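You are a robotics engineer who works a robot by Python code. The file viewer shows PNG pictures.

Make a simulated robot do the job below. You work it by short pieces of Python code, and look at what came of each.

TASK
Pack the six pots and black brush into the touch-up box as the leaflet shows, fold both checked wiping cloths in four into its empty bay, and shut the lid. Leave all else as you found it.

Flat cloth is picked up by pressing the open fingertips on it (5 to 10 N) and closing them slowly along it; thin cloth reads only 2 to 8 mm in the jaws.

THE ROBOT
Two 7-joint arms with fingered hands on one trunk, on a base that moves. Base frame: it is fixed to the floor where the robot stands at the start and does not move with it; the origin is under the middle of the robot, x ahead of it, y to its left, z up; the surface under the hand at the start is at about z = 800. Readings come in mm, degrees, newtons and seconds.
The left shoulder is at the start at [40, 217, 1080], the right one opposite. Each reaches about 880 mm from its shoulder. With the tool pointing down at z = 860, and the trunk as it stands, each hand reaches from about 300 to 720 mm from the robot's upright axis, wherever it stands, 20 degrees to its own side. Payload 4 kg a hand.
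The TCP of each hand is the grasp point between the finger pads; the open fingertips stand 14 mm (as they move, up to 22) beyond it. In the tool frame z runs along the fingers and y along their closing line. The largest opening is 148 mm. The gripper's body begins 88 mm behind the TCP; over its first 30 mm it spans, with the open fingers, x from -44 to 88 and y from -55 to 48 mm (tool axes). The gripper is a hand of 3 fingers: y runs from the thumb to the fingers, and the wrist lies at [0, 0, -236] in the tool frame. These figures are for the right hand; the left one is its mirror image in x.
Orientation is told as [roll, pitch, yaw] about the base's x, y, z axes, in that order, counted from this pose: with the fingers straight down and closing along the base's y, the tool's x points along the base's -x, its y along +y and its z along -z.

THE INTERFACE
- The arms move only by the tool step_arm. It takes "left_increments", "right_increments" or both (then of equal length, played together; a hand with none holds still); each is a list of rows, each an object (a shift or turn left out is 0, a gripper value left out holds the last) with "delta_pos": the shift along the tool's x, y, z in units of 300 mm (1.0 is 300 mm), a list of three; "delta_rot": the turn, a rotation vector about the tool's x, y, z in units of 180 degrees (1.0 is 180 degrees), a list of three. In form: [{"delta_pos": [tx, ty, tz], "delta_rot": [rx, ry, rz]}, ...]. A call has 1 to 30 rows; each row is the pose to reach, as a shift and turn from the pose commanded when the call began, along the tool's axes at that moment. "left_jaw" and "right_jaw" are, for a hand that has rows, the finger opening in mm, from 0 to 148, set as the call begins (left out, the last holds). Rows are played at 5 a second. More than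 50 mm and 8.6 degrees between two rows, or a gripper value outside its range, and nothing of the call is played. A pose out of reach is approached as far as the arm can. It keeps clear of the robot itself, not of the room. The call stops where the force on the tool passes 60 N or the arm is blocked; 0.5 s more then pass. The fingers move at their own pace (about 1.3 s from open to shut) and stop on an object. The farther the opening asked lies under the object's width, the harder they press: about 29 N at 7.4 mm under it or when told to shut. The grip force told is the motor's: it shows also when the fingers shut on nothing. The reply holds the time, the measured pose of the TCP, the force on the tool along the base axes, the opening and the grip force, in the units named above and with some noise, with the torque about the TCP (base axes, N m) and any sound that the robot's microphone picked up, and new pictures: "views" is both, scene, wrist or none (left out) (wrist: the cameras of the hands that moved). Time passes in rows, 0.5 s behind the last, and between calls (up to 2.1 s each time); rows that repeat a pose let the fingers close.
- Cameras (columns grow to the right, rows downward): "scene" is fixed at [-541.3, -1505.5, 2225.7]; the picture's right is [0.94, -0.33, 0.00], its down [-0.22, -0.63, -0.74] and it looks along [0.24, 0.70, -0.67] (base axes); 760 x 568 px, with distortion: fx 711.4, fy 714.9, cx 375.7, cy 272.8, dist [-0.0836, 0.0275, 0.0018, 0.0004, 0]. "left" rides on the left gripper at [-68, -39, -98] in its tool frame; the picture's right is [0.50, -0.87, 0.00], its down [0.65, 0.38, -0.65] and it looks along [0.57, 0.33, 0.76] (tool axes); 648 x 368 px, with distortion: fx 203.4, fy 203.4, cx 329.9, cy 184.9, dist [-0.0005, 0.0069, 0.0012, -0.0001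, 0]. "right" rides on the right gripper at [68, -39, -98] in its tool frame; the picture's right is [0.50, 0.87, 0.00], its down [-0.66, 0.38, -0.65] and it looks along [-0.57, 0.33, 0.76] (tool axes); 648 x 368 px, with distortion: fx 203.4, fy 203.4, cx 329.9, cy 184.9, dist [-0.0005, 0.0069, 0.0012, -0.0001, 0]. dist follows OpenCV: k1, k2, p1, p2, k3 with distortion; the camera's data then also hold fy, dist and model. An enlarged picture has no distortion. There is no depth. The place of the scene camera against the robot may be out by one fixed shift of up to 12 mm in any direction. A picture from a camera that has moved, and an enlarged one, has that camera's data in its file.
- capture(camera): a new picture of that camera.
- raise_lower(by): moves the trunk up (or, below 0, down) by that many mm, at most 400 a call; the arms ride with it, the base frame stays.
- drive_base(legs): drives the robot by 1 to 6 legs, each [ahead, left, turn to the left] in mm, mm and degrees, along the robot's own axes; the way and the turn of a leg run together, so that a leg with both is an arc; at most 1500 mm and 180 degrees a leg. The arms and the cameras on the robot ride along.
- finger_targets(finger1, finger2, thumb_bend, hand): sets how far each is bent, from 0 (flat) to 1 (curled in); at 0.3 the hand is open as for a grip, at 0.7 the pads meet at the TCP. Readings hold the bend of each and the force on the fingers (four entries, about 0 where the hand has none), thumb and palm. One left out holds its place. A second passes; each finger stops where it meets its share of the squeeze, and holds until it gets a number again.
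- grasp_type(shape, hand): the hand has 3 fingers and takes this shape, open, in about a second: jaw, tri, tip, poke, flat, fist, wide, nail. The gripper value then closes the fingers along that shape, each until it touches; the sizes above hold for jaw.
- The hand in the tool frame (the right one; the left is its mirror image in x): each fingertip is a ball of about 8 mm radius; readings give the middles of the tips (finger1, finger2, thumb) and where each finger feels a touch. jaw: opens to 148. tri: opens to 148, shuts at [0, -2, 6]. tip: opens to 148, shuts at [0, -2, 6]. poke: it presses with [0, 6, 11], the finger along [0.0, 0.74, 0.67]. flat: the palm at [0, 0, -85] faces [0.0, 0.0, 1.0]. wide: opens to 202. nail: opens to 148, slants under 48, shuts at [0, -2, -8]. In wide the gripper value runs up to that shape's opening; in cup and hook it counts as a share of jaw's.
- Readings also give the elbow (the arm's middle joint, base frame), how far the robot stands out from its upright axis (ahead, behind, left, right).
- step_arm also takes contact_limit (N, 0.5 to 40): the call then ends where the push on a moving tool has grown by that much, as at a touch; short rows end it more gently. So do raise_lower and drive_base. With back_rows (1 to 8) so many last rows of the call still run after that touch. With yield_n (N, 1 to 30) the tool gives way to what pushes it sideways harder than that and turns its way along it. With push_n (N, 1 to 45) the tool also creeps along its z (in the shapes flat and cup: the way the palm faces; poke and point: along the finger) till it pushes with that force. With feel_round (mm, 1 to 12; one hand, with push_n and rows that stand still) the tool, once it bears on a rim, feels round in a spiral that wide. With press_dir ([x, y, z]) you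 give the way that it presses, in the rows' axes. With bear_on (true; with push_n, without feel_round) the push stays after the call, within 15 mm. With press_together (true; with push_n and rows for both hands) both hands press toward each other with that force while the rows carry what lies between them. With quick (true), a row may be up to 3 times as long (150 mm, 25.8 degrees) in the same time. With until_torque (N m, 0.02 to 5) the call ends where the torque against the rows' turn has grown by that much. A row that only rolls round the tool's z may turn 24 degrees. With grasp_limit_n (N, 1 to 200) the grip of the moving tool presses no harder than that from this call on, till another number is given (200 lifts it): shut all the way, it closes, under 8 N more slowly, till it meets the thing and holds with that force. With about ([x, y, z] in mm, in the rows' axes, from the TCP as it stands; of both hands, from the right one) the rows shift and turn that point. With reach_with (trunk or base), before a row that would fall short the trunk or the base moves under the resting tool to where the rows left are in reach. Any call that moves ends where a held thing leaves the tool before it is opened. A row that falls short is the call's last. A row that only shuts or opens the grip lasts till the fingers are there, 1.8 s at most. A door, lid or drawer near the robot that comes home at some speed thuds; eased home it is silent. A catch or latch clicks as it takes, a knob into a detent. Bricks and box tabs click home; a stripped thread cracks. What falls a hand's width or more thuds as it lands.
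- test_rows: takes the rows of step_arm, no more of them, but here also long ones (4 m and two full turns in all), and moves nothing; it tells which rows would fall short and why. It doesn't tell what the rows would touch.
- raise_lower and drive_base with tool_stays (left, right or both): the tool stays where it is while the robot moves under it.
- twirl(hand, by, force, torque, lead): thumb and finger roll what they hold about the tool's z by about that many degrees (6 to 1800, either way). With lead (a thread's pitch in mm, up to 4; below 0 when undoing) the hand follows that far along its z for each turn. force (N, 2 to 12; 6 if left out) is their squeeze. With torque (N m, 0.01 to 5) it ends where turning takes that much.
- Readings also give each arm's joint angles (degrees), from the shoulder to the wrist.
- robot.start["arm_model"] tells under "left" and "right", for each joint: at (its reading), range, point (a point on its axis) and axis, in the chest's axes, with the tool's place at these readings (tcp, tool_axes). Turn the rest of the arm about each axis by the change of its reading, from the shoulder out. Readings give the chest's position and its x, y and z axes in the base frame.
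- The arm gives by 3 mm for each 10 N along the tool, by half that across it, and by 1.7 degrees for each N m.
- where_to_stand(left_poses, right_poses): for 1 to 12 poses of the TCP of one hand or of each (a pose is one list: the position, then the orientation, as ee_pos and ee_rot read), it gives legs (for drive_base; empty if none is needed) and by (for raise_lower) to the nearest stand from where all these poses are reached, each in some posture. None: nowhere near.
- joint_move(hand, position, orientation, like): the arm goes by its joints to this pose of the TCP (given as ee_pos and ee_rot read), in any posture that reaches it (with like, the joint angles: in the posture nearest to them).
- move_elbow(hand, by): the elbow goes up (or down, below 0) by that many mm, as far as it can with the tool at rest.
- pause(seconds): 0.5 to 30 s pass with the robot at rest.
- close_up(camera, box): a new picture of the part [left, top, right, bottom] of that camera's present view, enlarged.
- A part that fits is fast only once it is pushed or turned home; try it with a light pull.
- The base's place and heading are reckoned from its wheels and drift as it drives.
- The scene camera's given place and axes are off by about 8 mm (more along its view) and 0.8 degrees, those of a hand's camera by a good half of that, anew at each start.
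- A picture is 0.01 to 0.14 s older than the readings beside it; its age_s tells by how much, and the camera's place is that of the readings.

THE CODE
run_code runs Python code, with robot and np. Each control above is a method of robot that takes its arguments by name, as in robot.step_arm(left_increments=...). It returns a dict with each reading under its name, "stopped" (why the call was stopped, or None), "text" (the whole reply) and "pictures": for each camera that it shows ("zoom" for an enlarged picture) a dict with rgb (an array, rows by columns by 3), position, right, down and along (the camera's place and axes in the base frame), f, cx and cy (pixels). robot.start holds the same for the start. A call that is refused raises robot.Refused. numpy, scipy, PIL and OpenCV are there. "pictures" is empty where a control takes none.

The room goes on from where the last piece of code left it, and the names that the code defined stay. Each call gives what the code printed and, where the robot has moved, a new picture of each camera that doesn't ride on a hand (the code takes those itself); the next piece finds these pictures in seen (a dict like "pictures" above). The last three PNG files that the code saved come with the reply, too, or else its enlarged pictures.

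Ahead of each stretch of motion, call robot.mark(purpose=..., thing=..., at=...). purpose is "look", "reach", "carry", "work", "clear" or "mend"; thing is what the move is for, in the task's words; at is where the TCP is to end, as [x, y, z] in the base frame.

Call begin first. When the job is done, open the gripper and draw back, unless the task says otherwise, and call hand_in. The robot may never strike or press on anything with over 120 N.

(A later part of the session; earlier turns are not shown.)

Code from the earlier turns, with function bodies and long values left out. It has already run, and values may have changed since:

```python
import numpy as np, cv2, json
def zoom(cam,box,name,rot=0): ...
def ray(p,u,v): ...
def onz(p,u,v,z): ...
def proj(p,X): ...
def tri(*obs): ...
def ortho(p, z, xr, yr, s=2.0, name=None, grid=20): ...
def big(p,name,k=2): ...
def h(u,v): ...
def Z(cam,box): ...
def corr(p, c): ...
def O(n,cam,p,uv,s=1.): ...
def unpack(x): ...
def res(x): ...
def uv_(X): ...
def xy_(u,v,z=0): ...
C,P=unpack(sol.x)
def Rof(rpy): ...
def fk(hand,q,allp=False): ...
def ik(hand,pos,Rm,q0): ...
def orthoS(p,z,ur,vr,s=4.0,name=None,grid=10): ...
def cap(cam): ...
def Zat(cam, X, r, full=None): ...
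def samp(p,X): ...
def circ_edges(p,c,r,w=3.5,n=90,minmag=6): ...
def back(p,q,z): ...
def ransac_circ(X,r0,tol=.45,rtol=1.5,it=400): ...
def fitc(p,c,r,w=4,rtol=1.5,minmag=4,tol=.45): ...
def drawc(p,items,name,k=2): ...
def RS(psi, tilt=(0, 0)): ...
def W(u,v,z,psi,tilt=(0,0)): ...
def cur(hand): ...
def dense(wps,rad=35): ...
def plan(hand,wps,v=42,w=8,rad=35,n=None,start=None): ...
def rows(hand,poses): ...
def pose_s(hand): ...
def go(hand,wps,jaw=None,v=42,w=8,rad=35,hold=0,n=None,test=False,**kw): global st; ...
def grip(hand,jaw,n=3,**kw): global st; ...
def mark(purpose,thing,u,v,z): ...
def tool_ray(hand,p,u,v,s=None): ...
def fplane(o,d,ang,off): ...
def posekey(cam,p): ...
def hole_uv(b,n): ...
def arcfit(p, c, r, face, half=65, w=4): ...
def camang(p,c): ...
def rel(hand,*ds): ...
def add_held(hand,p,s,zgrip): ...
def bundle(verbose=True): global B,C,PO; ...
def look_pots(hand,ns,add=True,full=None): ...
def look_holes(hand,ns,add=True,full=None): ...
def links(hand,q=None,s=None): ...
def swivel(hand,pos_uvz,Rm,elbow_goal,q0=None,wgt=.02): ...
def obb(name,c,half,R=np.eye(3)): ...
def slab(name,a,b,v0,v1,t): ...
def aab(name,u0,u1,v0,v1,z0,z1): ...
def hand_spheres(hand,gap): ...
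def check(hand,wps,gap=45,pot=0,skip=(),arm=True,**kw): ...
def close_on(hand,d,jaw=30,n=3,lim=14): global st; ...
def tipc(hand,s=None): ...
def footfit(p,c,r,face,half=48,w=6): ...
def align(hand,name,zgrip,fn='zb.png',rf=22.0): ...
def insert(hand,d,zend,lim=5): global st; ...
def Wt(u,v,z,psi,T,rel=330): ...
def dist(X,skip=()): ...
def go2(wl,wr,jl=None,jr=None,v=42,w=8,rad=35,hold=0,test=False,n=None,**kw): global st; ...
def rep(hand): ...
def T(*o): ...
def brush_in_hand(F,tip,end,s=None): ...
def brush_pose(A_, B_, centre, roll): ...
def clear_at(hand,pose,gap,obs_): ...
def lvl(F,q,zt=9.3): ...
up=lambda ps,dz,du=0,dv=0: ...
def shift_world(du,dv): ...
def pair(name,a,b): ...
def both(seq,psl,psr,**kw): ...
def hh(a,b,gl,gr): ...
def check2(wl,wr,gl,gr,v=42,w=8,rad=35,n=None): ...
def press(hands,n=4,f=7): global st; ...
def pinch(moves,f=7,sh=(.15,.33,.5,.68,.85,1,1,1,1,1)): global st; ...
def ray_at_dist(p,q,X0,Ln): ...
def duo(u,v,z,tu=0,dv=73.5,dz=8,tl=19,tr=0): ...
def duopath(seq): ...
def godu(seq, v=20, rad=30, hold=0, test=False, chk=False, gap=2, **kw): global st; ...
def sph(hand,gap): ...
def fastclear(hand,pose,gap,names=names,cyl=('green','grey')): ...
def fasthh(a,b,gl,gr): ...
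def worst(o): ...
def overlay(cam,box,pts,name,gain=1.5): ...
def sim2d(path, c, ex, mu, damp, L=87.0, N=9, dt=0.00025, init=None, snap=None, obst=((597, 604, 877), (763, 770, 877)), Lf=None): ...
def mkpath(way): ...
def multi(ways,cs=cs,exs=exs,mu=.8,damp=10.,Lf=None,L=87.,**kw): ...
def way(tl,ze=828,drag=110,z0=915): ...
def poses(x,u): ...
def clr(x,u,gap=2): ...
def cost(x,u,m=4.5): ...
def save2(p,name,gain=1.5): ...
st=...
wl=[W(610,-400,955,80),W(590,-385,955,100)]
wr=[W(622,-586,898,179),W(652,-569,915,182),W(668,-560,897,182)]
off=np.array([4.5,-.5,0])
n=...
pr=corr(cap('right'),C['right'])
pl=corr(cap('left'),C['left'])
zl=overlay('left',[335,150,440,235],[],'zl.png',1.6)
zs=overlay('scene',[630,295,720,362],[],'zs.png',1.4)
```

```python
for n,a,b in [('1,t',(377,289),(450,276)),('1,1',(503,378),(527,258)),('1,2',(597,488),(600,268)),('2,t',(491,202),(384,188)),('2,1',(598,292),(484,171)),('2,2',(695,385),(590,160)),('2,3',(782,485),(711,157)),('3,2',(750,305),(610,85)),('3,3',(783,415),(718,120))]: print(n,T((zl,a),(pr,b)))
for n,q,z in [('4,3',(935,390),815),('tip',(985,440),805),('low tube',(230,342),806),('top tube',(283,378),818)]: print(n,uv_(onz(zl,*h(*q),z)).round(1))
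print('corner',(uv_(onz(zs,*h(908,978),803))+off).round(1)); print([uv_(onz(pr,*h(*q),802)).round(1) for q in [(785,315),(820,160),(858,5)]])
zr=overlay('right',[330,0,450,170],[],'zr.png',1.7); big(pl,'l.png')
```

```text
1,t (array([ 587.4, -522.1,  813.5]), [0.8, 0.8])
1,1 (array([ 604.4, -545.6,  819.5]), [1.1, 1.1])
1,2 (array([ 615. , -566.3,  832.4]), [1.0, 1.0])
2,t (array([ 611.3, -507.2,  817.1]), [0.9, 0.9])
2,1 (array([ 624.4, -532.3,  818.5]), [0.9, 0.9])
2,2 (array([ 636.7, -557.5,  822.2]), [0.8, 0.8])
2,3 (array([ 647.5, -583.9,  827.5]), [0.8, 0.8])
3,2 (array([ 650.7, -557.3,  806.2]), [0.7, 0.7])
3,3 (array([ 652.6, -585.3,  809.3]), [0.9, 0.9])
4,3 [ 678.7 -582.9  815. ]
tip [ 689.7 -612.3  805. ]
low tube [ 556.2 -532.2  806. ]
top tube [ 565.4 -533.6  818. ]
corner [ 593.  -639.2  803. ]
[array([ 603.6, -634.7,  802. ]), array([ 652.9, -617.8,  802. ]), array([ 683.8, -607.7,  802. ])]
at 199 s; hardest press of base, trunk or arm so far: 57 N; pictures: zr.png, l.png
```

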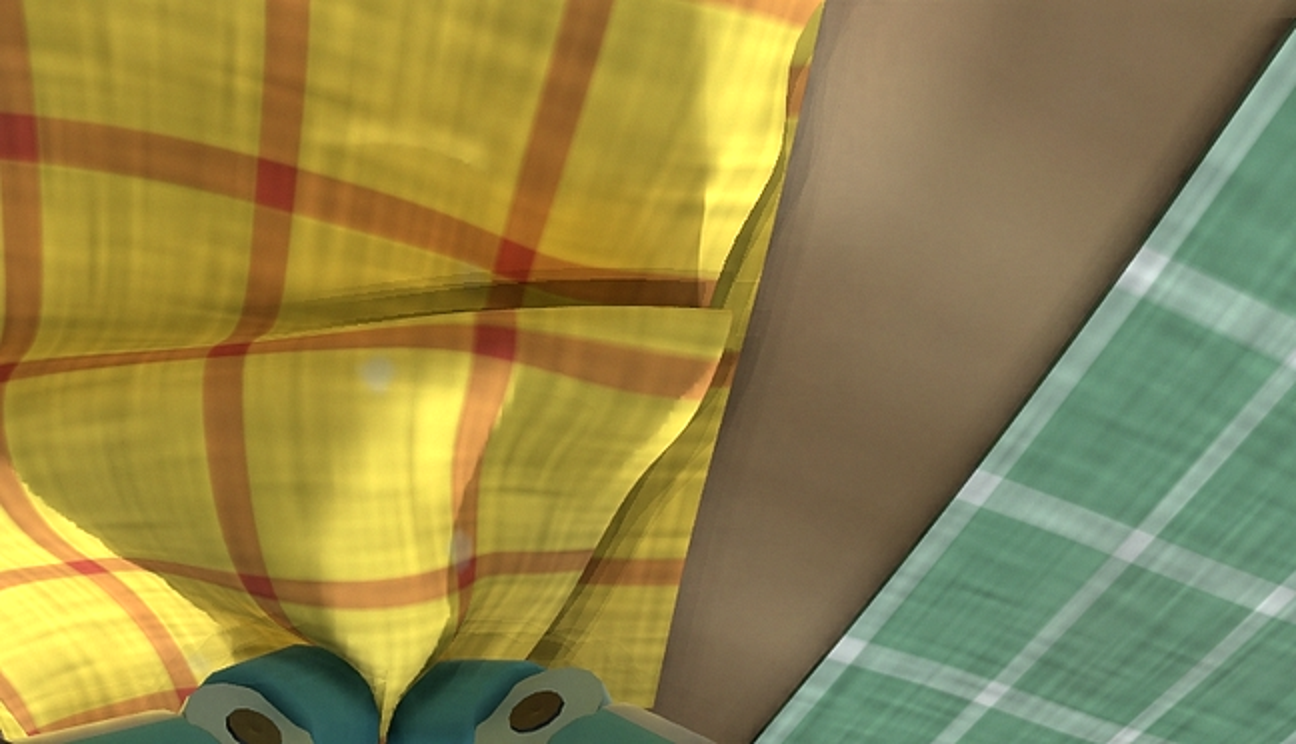

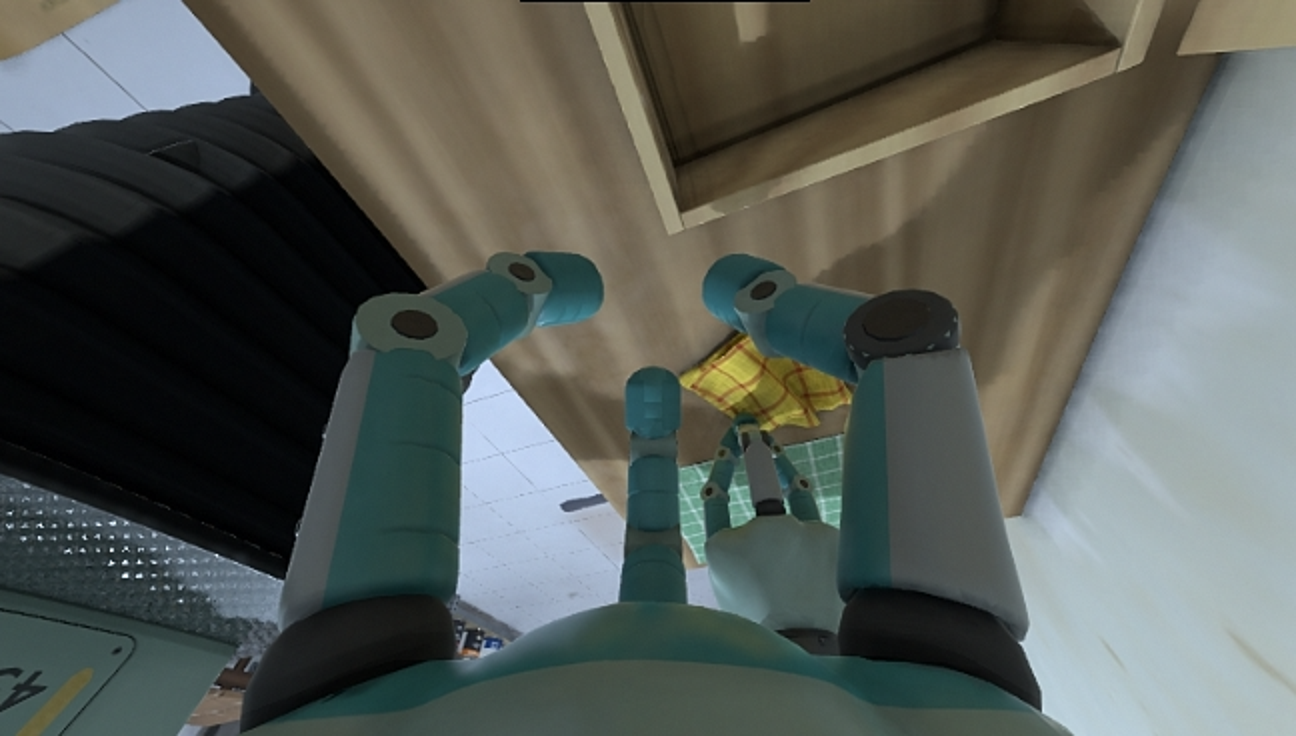

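```python
for z in (812,820): print(z,(uv_(onz(zs,*h(785,838),z))+off).round(1),(uv_(onz(zs,*h(745,832),z))+off).round(1))
mark('work','yellow checked cloth: lay the upper corner square',587,-606,821)
go('right',[W(588,-603,828,168.5),W(587,-606.5,821,168.5)],v=9,rad=8)
pr=corr(cap('right'),C['right']); big(pr,'rA.png')
mark('clear','yellow checked cloth',560,-690,925)
go('right',[W(586,-607,822,168.5)],jaw=26,n=1,hold=2)
go('right',[W(585,-609,850,168.5),W(575,-650,900,172),W(560,-715,930,180)],v=30,rad=25)
pr=corr(cap('right'),C['right']); pl=corr(cap('left'),C['left'])
pts=np.array([xy_(u,v,803) for u in (545,700) for v in (-478,-645)]); zr=corr(Zat('right',pts,6,pr),C['right']); save2(zr,'zr.png'); zl=overlay('left',[330,150,440,235],[],'zl.png',1.6)
```

```text
812 [ 589.4 -611.6  812. ] [ 584.4 -607.6  812. ]
820 [ 582.  -616.2  820. ] [ 577.  -612.2  820. ]
right t 200.0 uvz,psi,tilt [ 586.3 -605.8  821.1] 168.5 [ 0.  -0.3] F [1.  0.1 0.8] gap 0.7 grip 7.7 ff [0.0, 0.0, 0.0, 0.1, 0.0, 0.0] q [ 100.   41. -110.  108. -112.   89.  -40.] elbow [ 452. -835. 1120.] stopped None
right t 200.8 uvz,psi,tilt [ 586.3 -606.8  822.2] 168.5 [0.1 0.1] F [-0.2  0.   0.2] gap 25.9 grip 0.0 ff [0.0, 0.0, 0.0, 0.0, 0.1, 0.1] q [ 101.   41. -110.  108. -112.   90.  -41.] elbow [ 454. -835. 1120.] stopped None
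right t 203.0 uvz,psi,tilt [ 559.9 -713.7  930.2] 179.8 [-0.3  0.2] F [-0.  -0.3 -1. ] gap 25.4 grip 0.0 ff [0.0, 0.0, 0.2, 0.0, 0.0, 0.0] q [ 119.   56. -114.  110. -108.  103.  -73.] elbow [ 366. -902. 1181.] stopped None
at 203 s; hardest press of base, trunk or arm so far: 57 N; pictures: scene, rA.png, zr.png, zl.png
```

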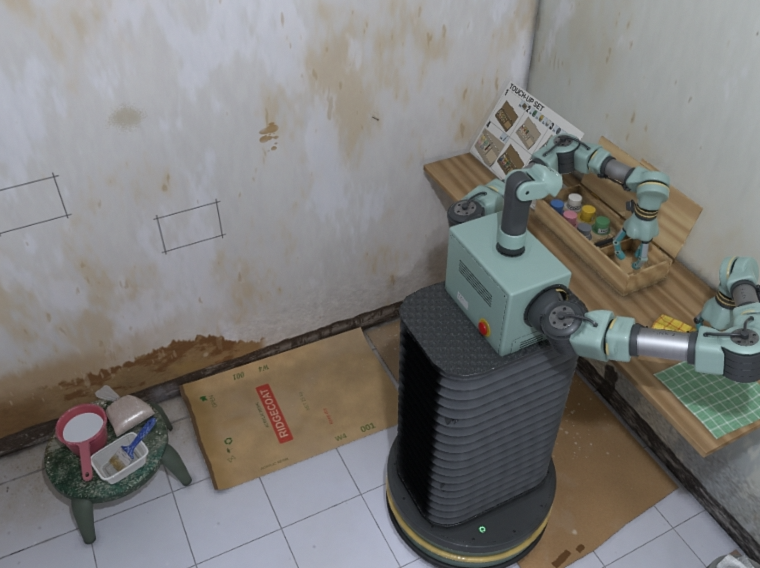

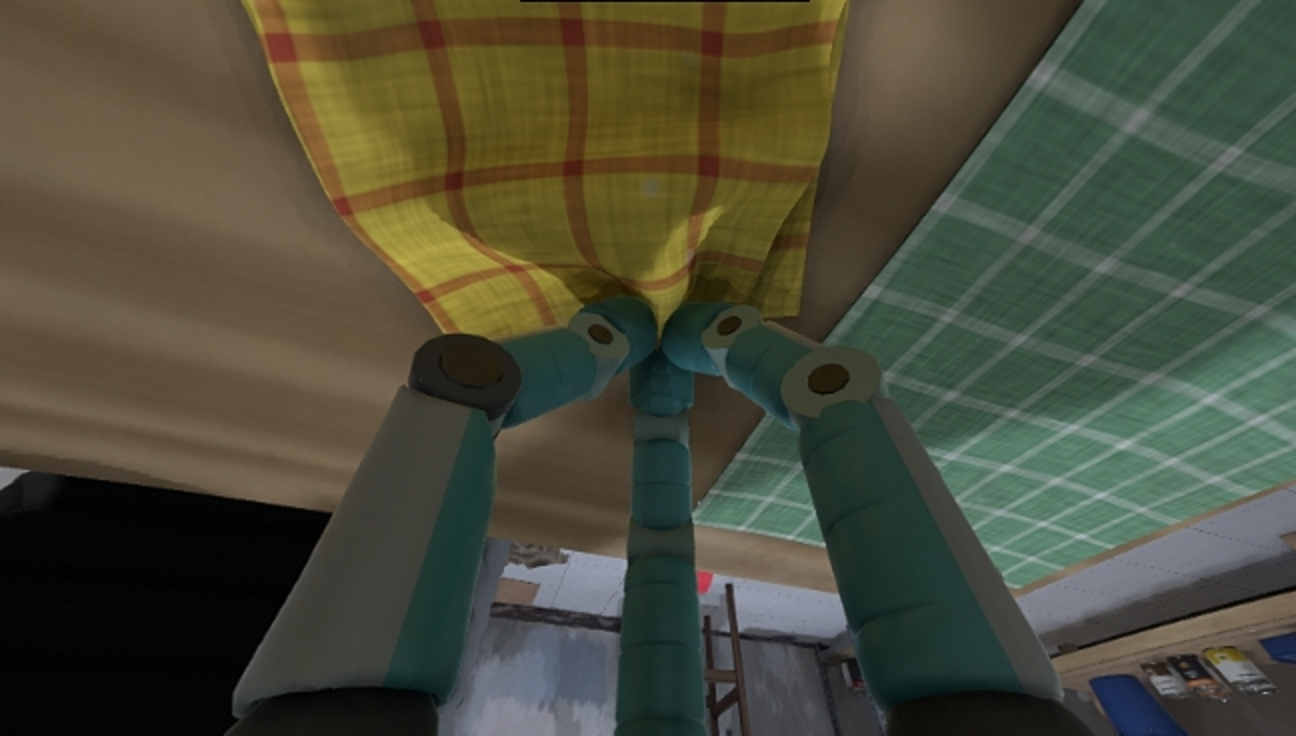

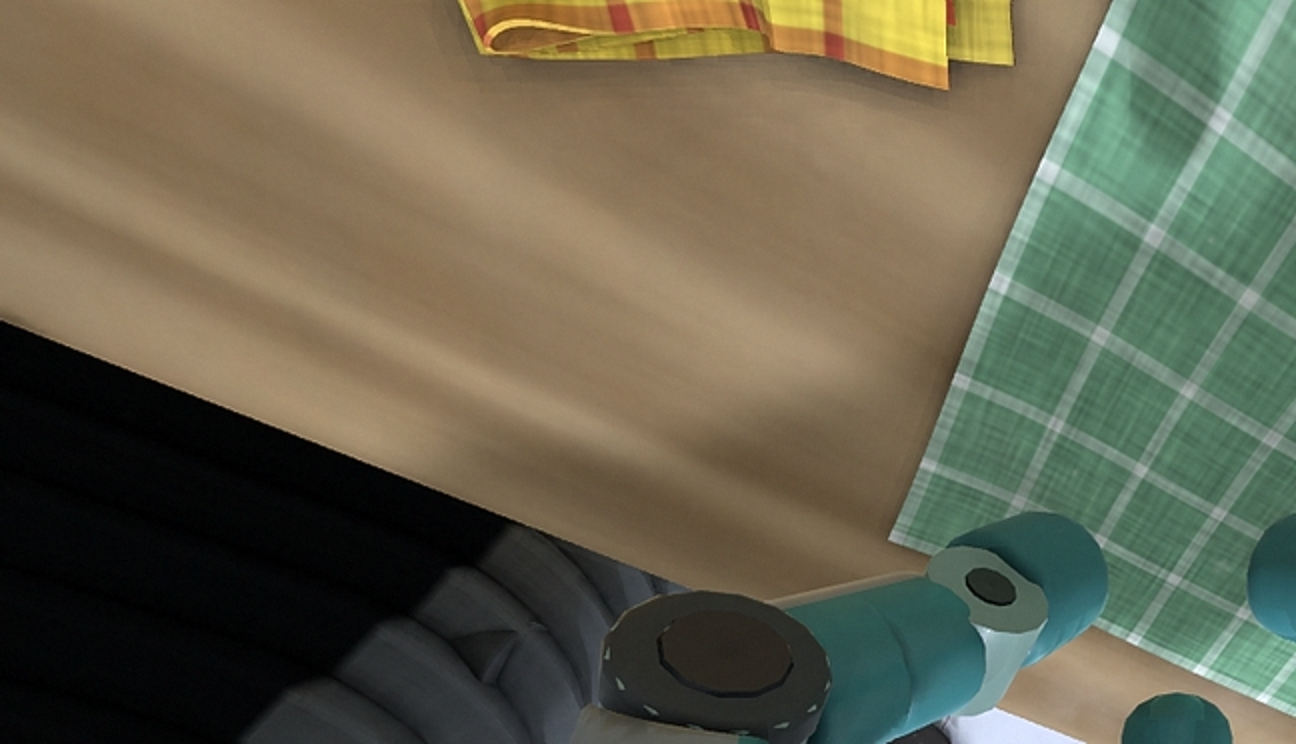

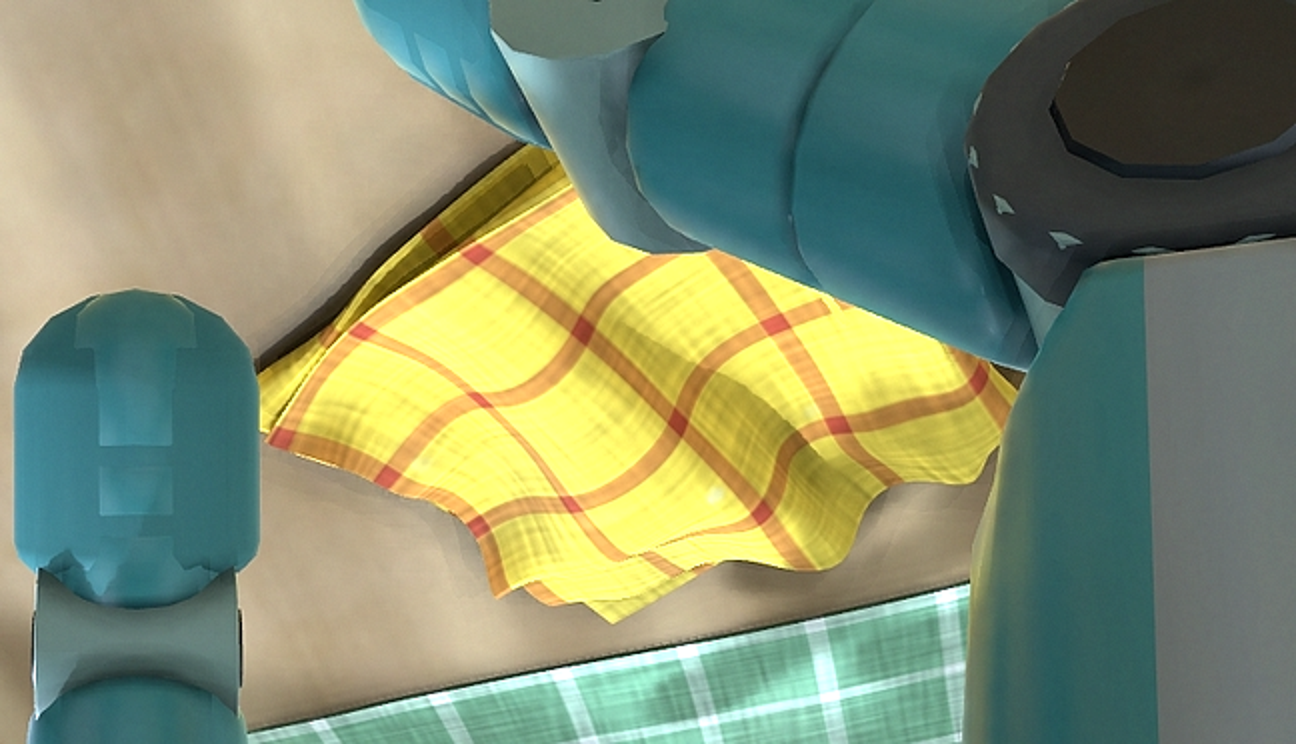

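```python
zr=overlay('right',[130,0,310,60],[],'zr.png',1.7)
zs=overlay('scene',[640,300,720,360],[],'zs.png',1.4)
print('low corner',uv_(onz(zl,*h(613,625),802)).round(1))
print('top corner',uv_(onz(zl,*h(553,605),805)).round(1))
```

```text
low corner [ 604.1 -646.3  802. ]
top corner [ 593.2 -630.7  805. ]
at 203 s; hardest press of base, trunk or arm so far: 57 N; pictures: zr.png, zs.png
```

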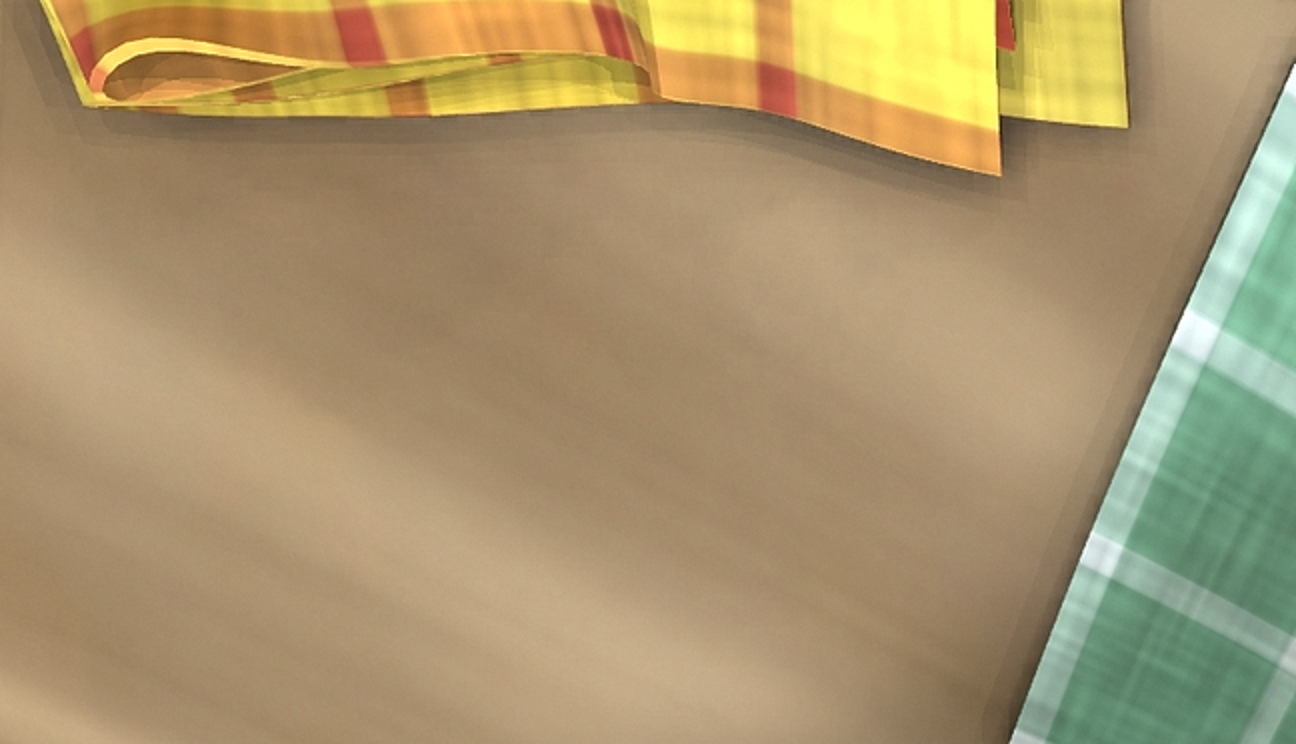

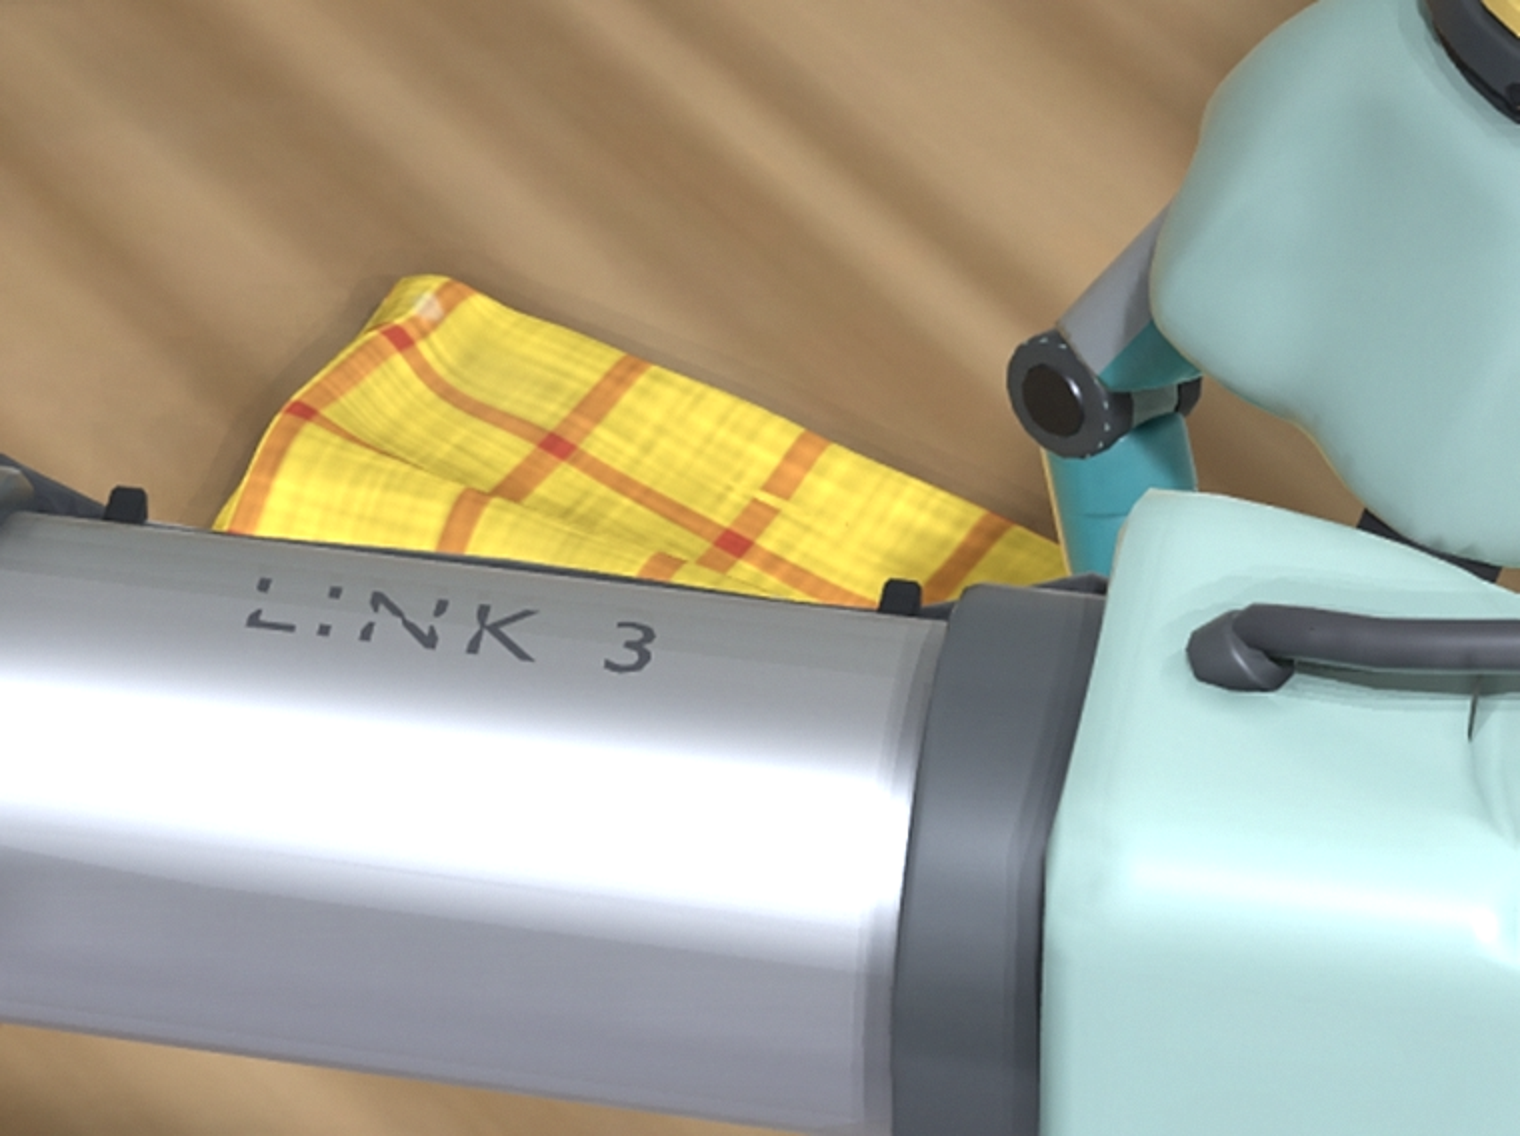

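```python
mark('reach','folded yellow cloth',618,-571,820)
wl=[W(610,-520,925,111),W(618,-571,885,115),W(618,-571,862,115)]
print(min(fasthh(p,cur('right'),40,26) for p in plan('left',wl+[W(618,-571,818,115)]))); go('left',wl+[W(618,-571,818,115)],test=True)
go('left',wl,jaw=40,v=38)
pl=corr(cap('left'),C['left']); big(pl,'l.png'); orthoS(pl,806,(530,710),(-660,-470),s=4.5,name='oL.png')
```

```text
22.301181868472383
9 every row is in reach
left fingertips at the last pose, as now bent (base frame): [[662.0, -474.0, 812.0], [686.0, -512.0, 813.0], [707.0, -472.0, 812.0]]
left t 205.1 uvz,psi,tilt [ 617.8 -568.8  861.8] 115.2 [0.3 0. ] F [ 0.3 -0.4  0.6] gap 41.2 grip 0.0 ff [0.0, 0.1, 0.1, 0.0, 0.0, 0.0] q [  93.  -17.  -92.   54. -120.  109.   60.] elbow [ 505. -314. 1093.] stopped None
at 205 s; hardest press of base, trunk or arm so far: 57 N; pictures: scene, l.png, oL.png
```

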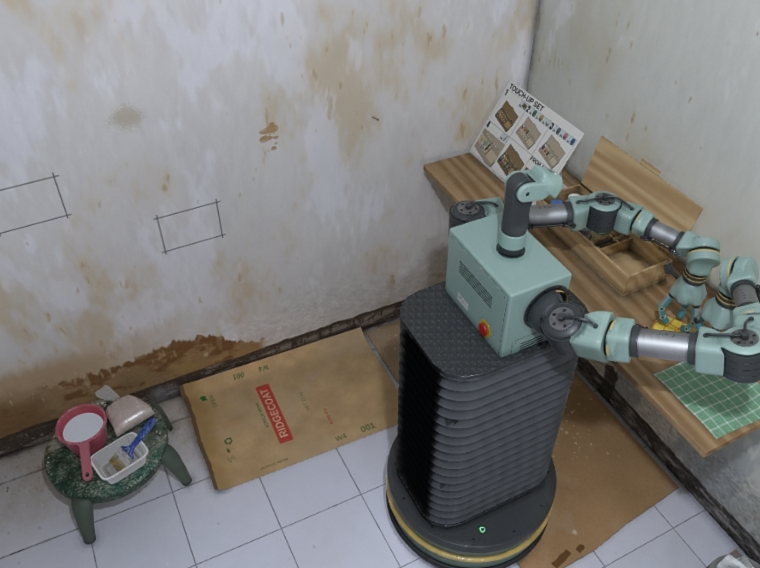

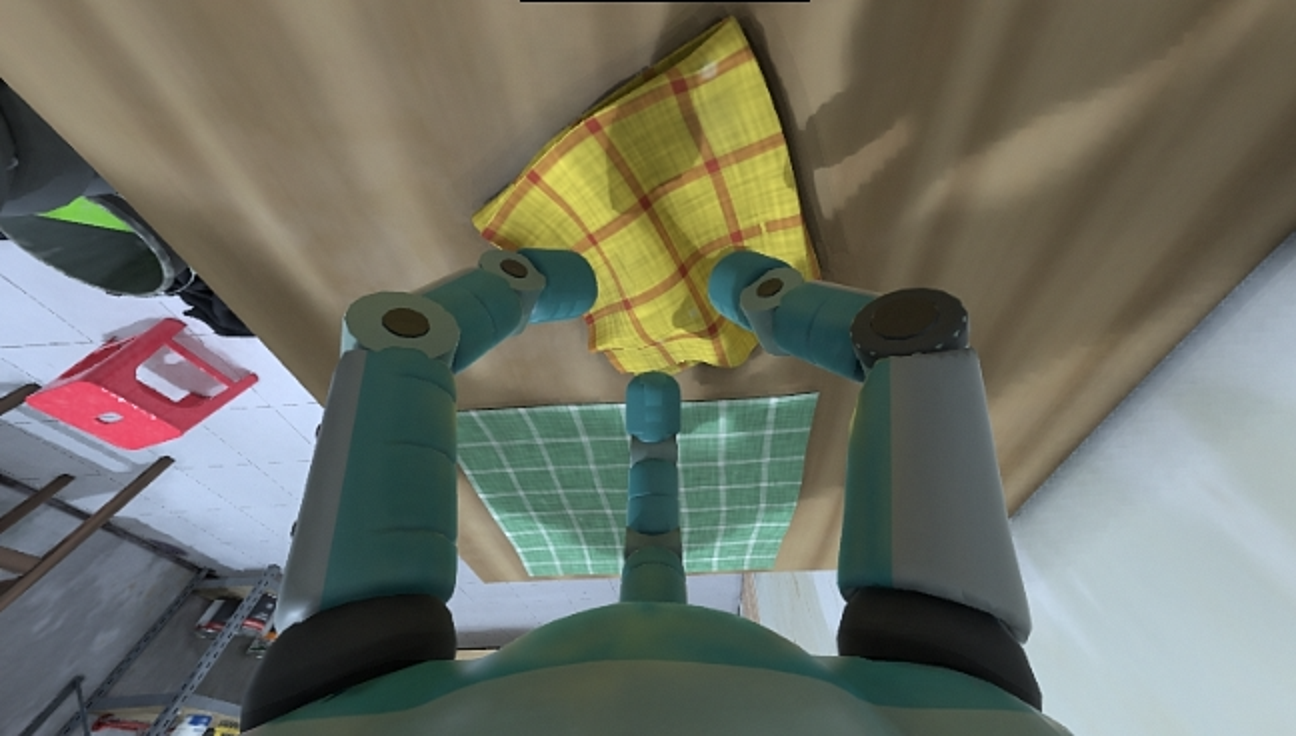

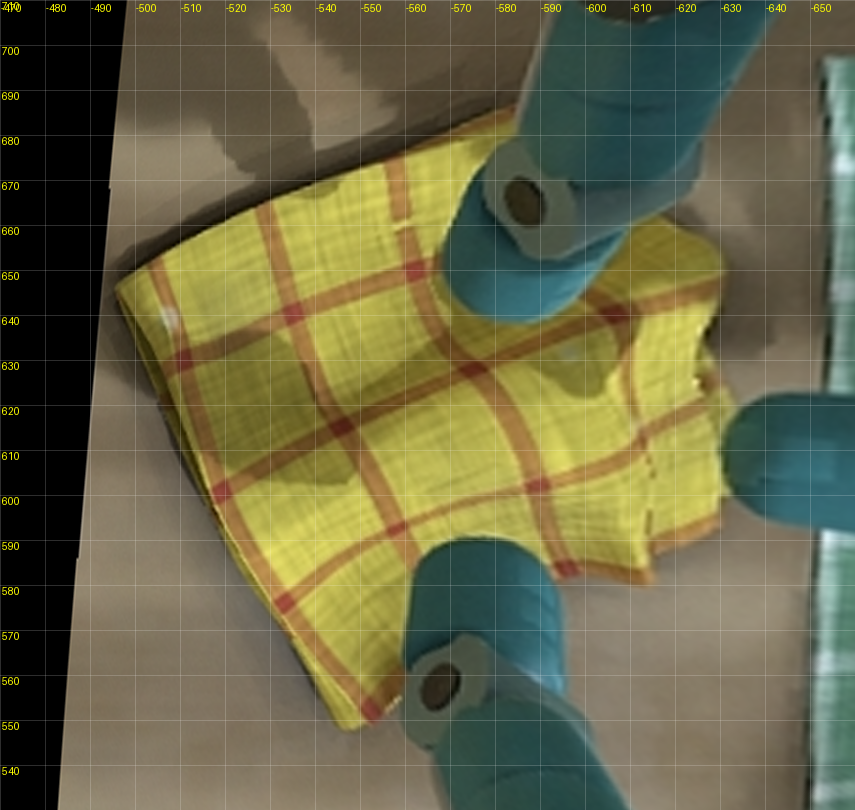

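```python
go('left',[W(620,-571,840,115),W(620,-571,821,115)],v=20)
press(['left'],n=3,f=8)
pinch({'left':(0,0,0)},f=8,sh=(1,)*8)
mark('carry','folded yellow cloth into the bay',683,-302,826)
go('left',[W(620,-568,870,115)],v=20)
pl=corr(cap('left'),C['left']); big(pl,'l.png'); zs=overlay('scene',[630,285,720,352],[],'zs.png',1.4); pr=corr(cap('right'),C['right']); big(pr,'r.png')
```

```text
left t 206.2 uvz,psi,tilt [ 619.5 -570.8  821.6] 115.2 [0.3 0. ] F [-0.4 -0.  -0.2] gap 41.2 grip 0.0 ff [0.1, 0.0, 0.0, 0.0, 0.0, 0.0] q [  88.  -17.  -93.   52. -122.  105.   61.] elbow [ 507. -320. 1062.] stopped None
left t 207.4 uvz,psi,tilt [ 621.1 -572.7  817.5] 115.2 [0.2 0.1] F [ 0.3 -0.   7.7] gap 40.1 grip 6.3 ff [0.0, 0.0, 0.0, 0.0, 0.0, 0.1] q [  88.  -18.  -94.   51. -122.  105.   61.] elbow [ 505. -319. 1063.] stopped None
left t 209.9 uvz,psi,tilt [ 622.7 -571.2  814.8] 115.2 [-0.1  0.2] F [0.2 0.5 8.6] gap 21.8 grip 7.6 ff [0.1, 0.0, 0.0, 0.0, 0.0, 0.0] q [  88.  -18.  -94.   51. -122.  104.   62.] elbow [ 507. -321. 1060.] stopped None
   tips [[-9.2, 6.2, 3.8], [10.9, 4.5, 2.5], [0.5, -13.8, 2.6]]
left t 211.5 uvz,psi,tilt [ 617.4 -568.2  866.4] 114.7 [ 0.3 -0.1] F [ 0.5 -0.3  0. ] gap 14.2 grip 7.1 ff [0.0, 0.1, 0.1, 0.0, 0.0, 0.1] q [  94.  -17.  -92.   54. -119.  109.   60.] elbow [ 507. -315. 1093.] stopped None
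at 212 s; hardest press of base, trunk or arm so far: 57 N; pictures: scene, l.png, zs.png, r.png
```

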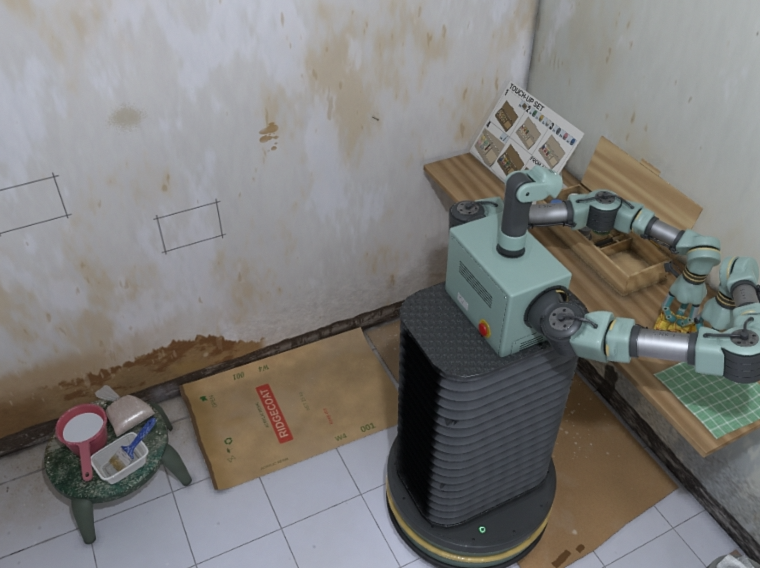

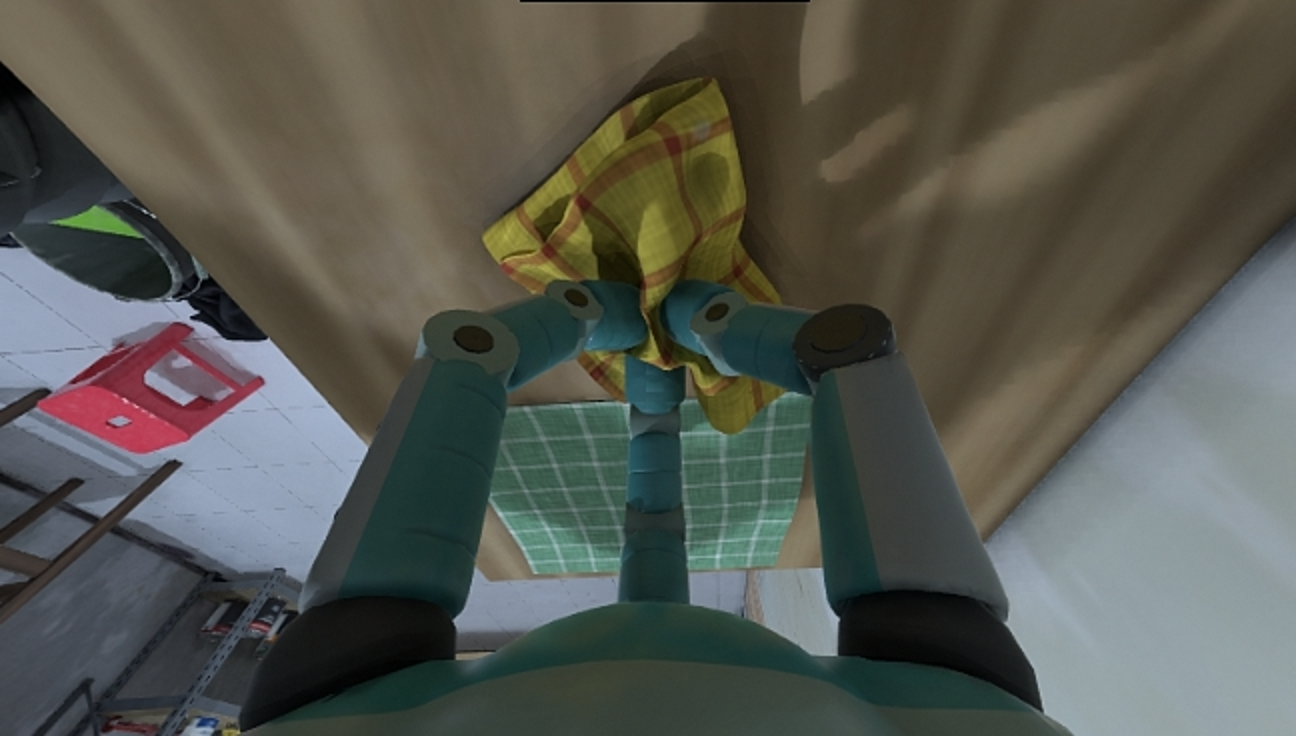

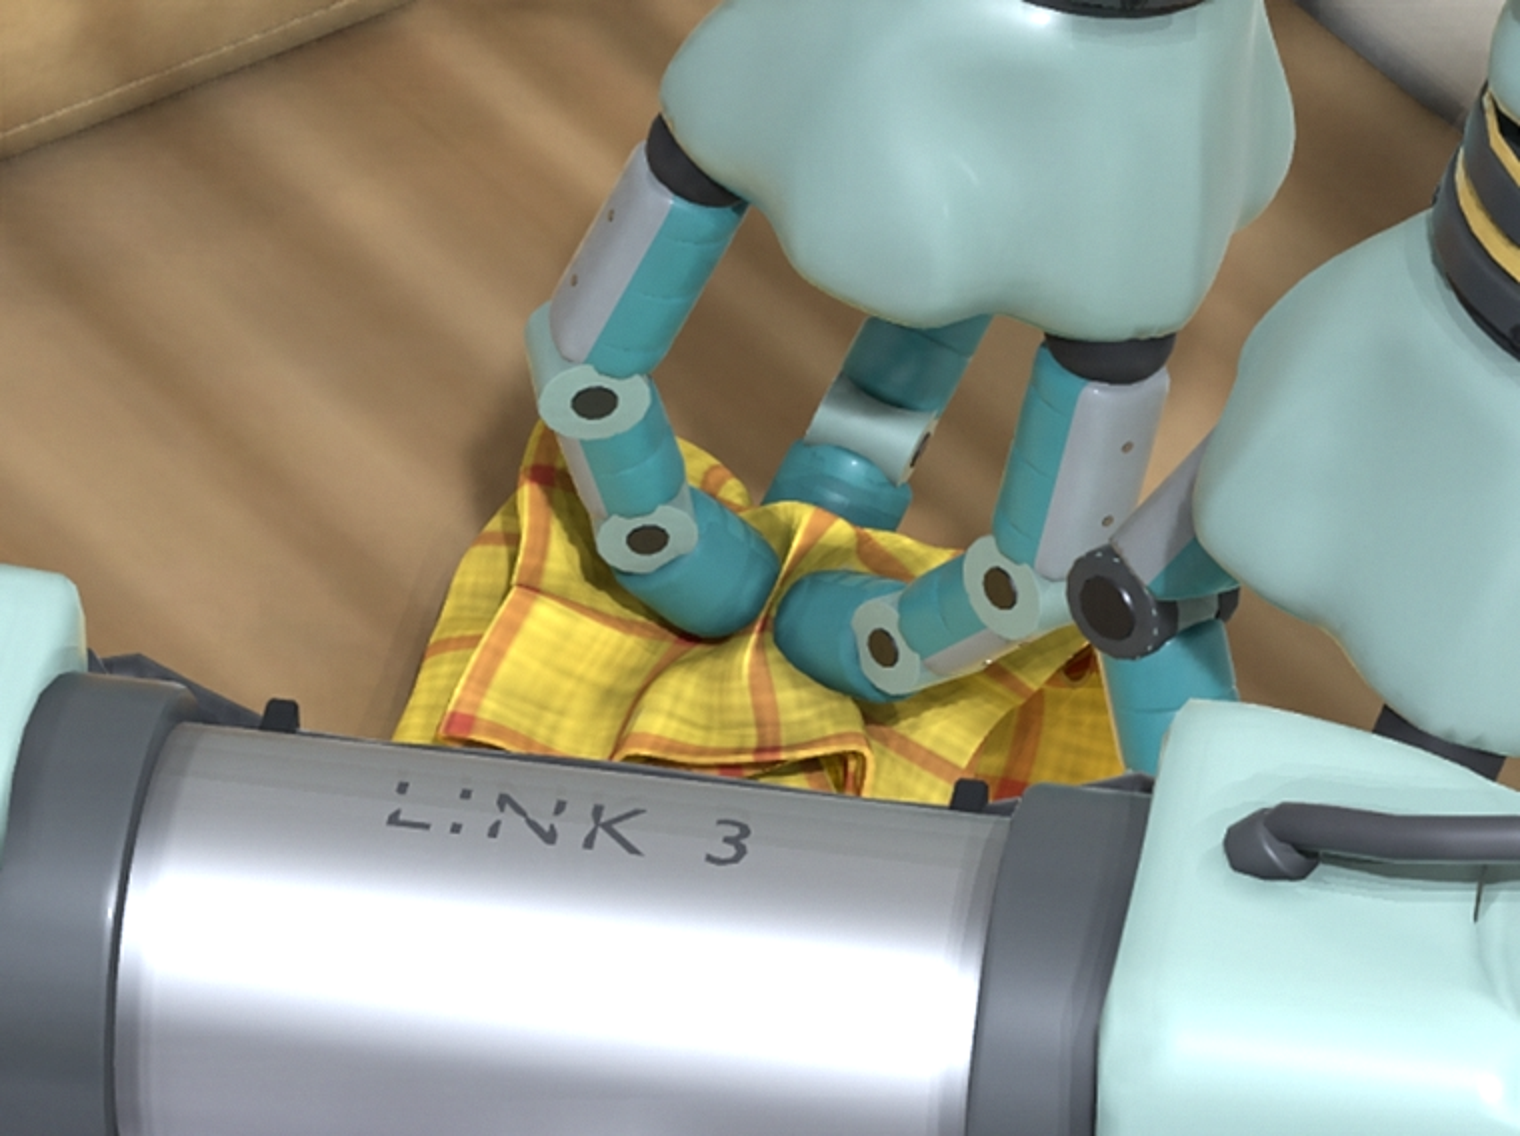

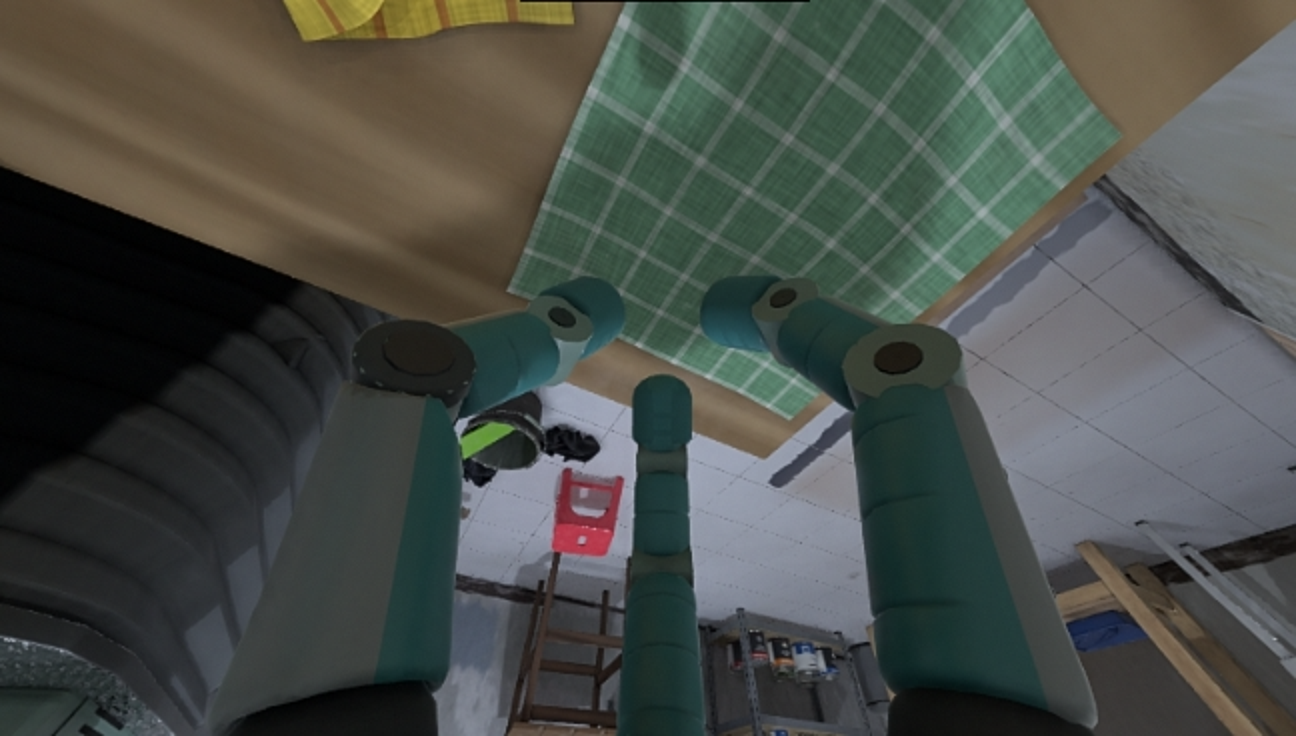

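```python
zr=overlay('right',[130,0,310,60],[],'zr.png',1.7); zl=overlay('left',[230,30,420,225],[],'zl.png',1.6)
print(uv_(onz(pr,*h(573,25),802)).round(1),uv_(onz(pr,*h(305,40),803)).round(1),uv_(onz(pl,*h(484,237),805)).round(1),st['left_fingertips'])
zs=overlay('scene',[640,345,720,385],[],'zs.png',1.4)
```

```text
[ 607.3 -644.1  802. ] [ 547.4 -550.6  803. ] [ 548.5 -554.   805. ] [[-7.4, 5.2, 2.4], [9.9, 4.5, 3.1], [0.2, -10.4, 4.7]]
at 212 s; hardest press of base, trunk or arm so far: 57 N; pictures: zr.png, zl.png, zs.png
```

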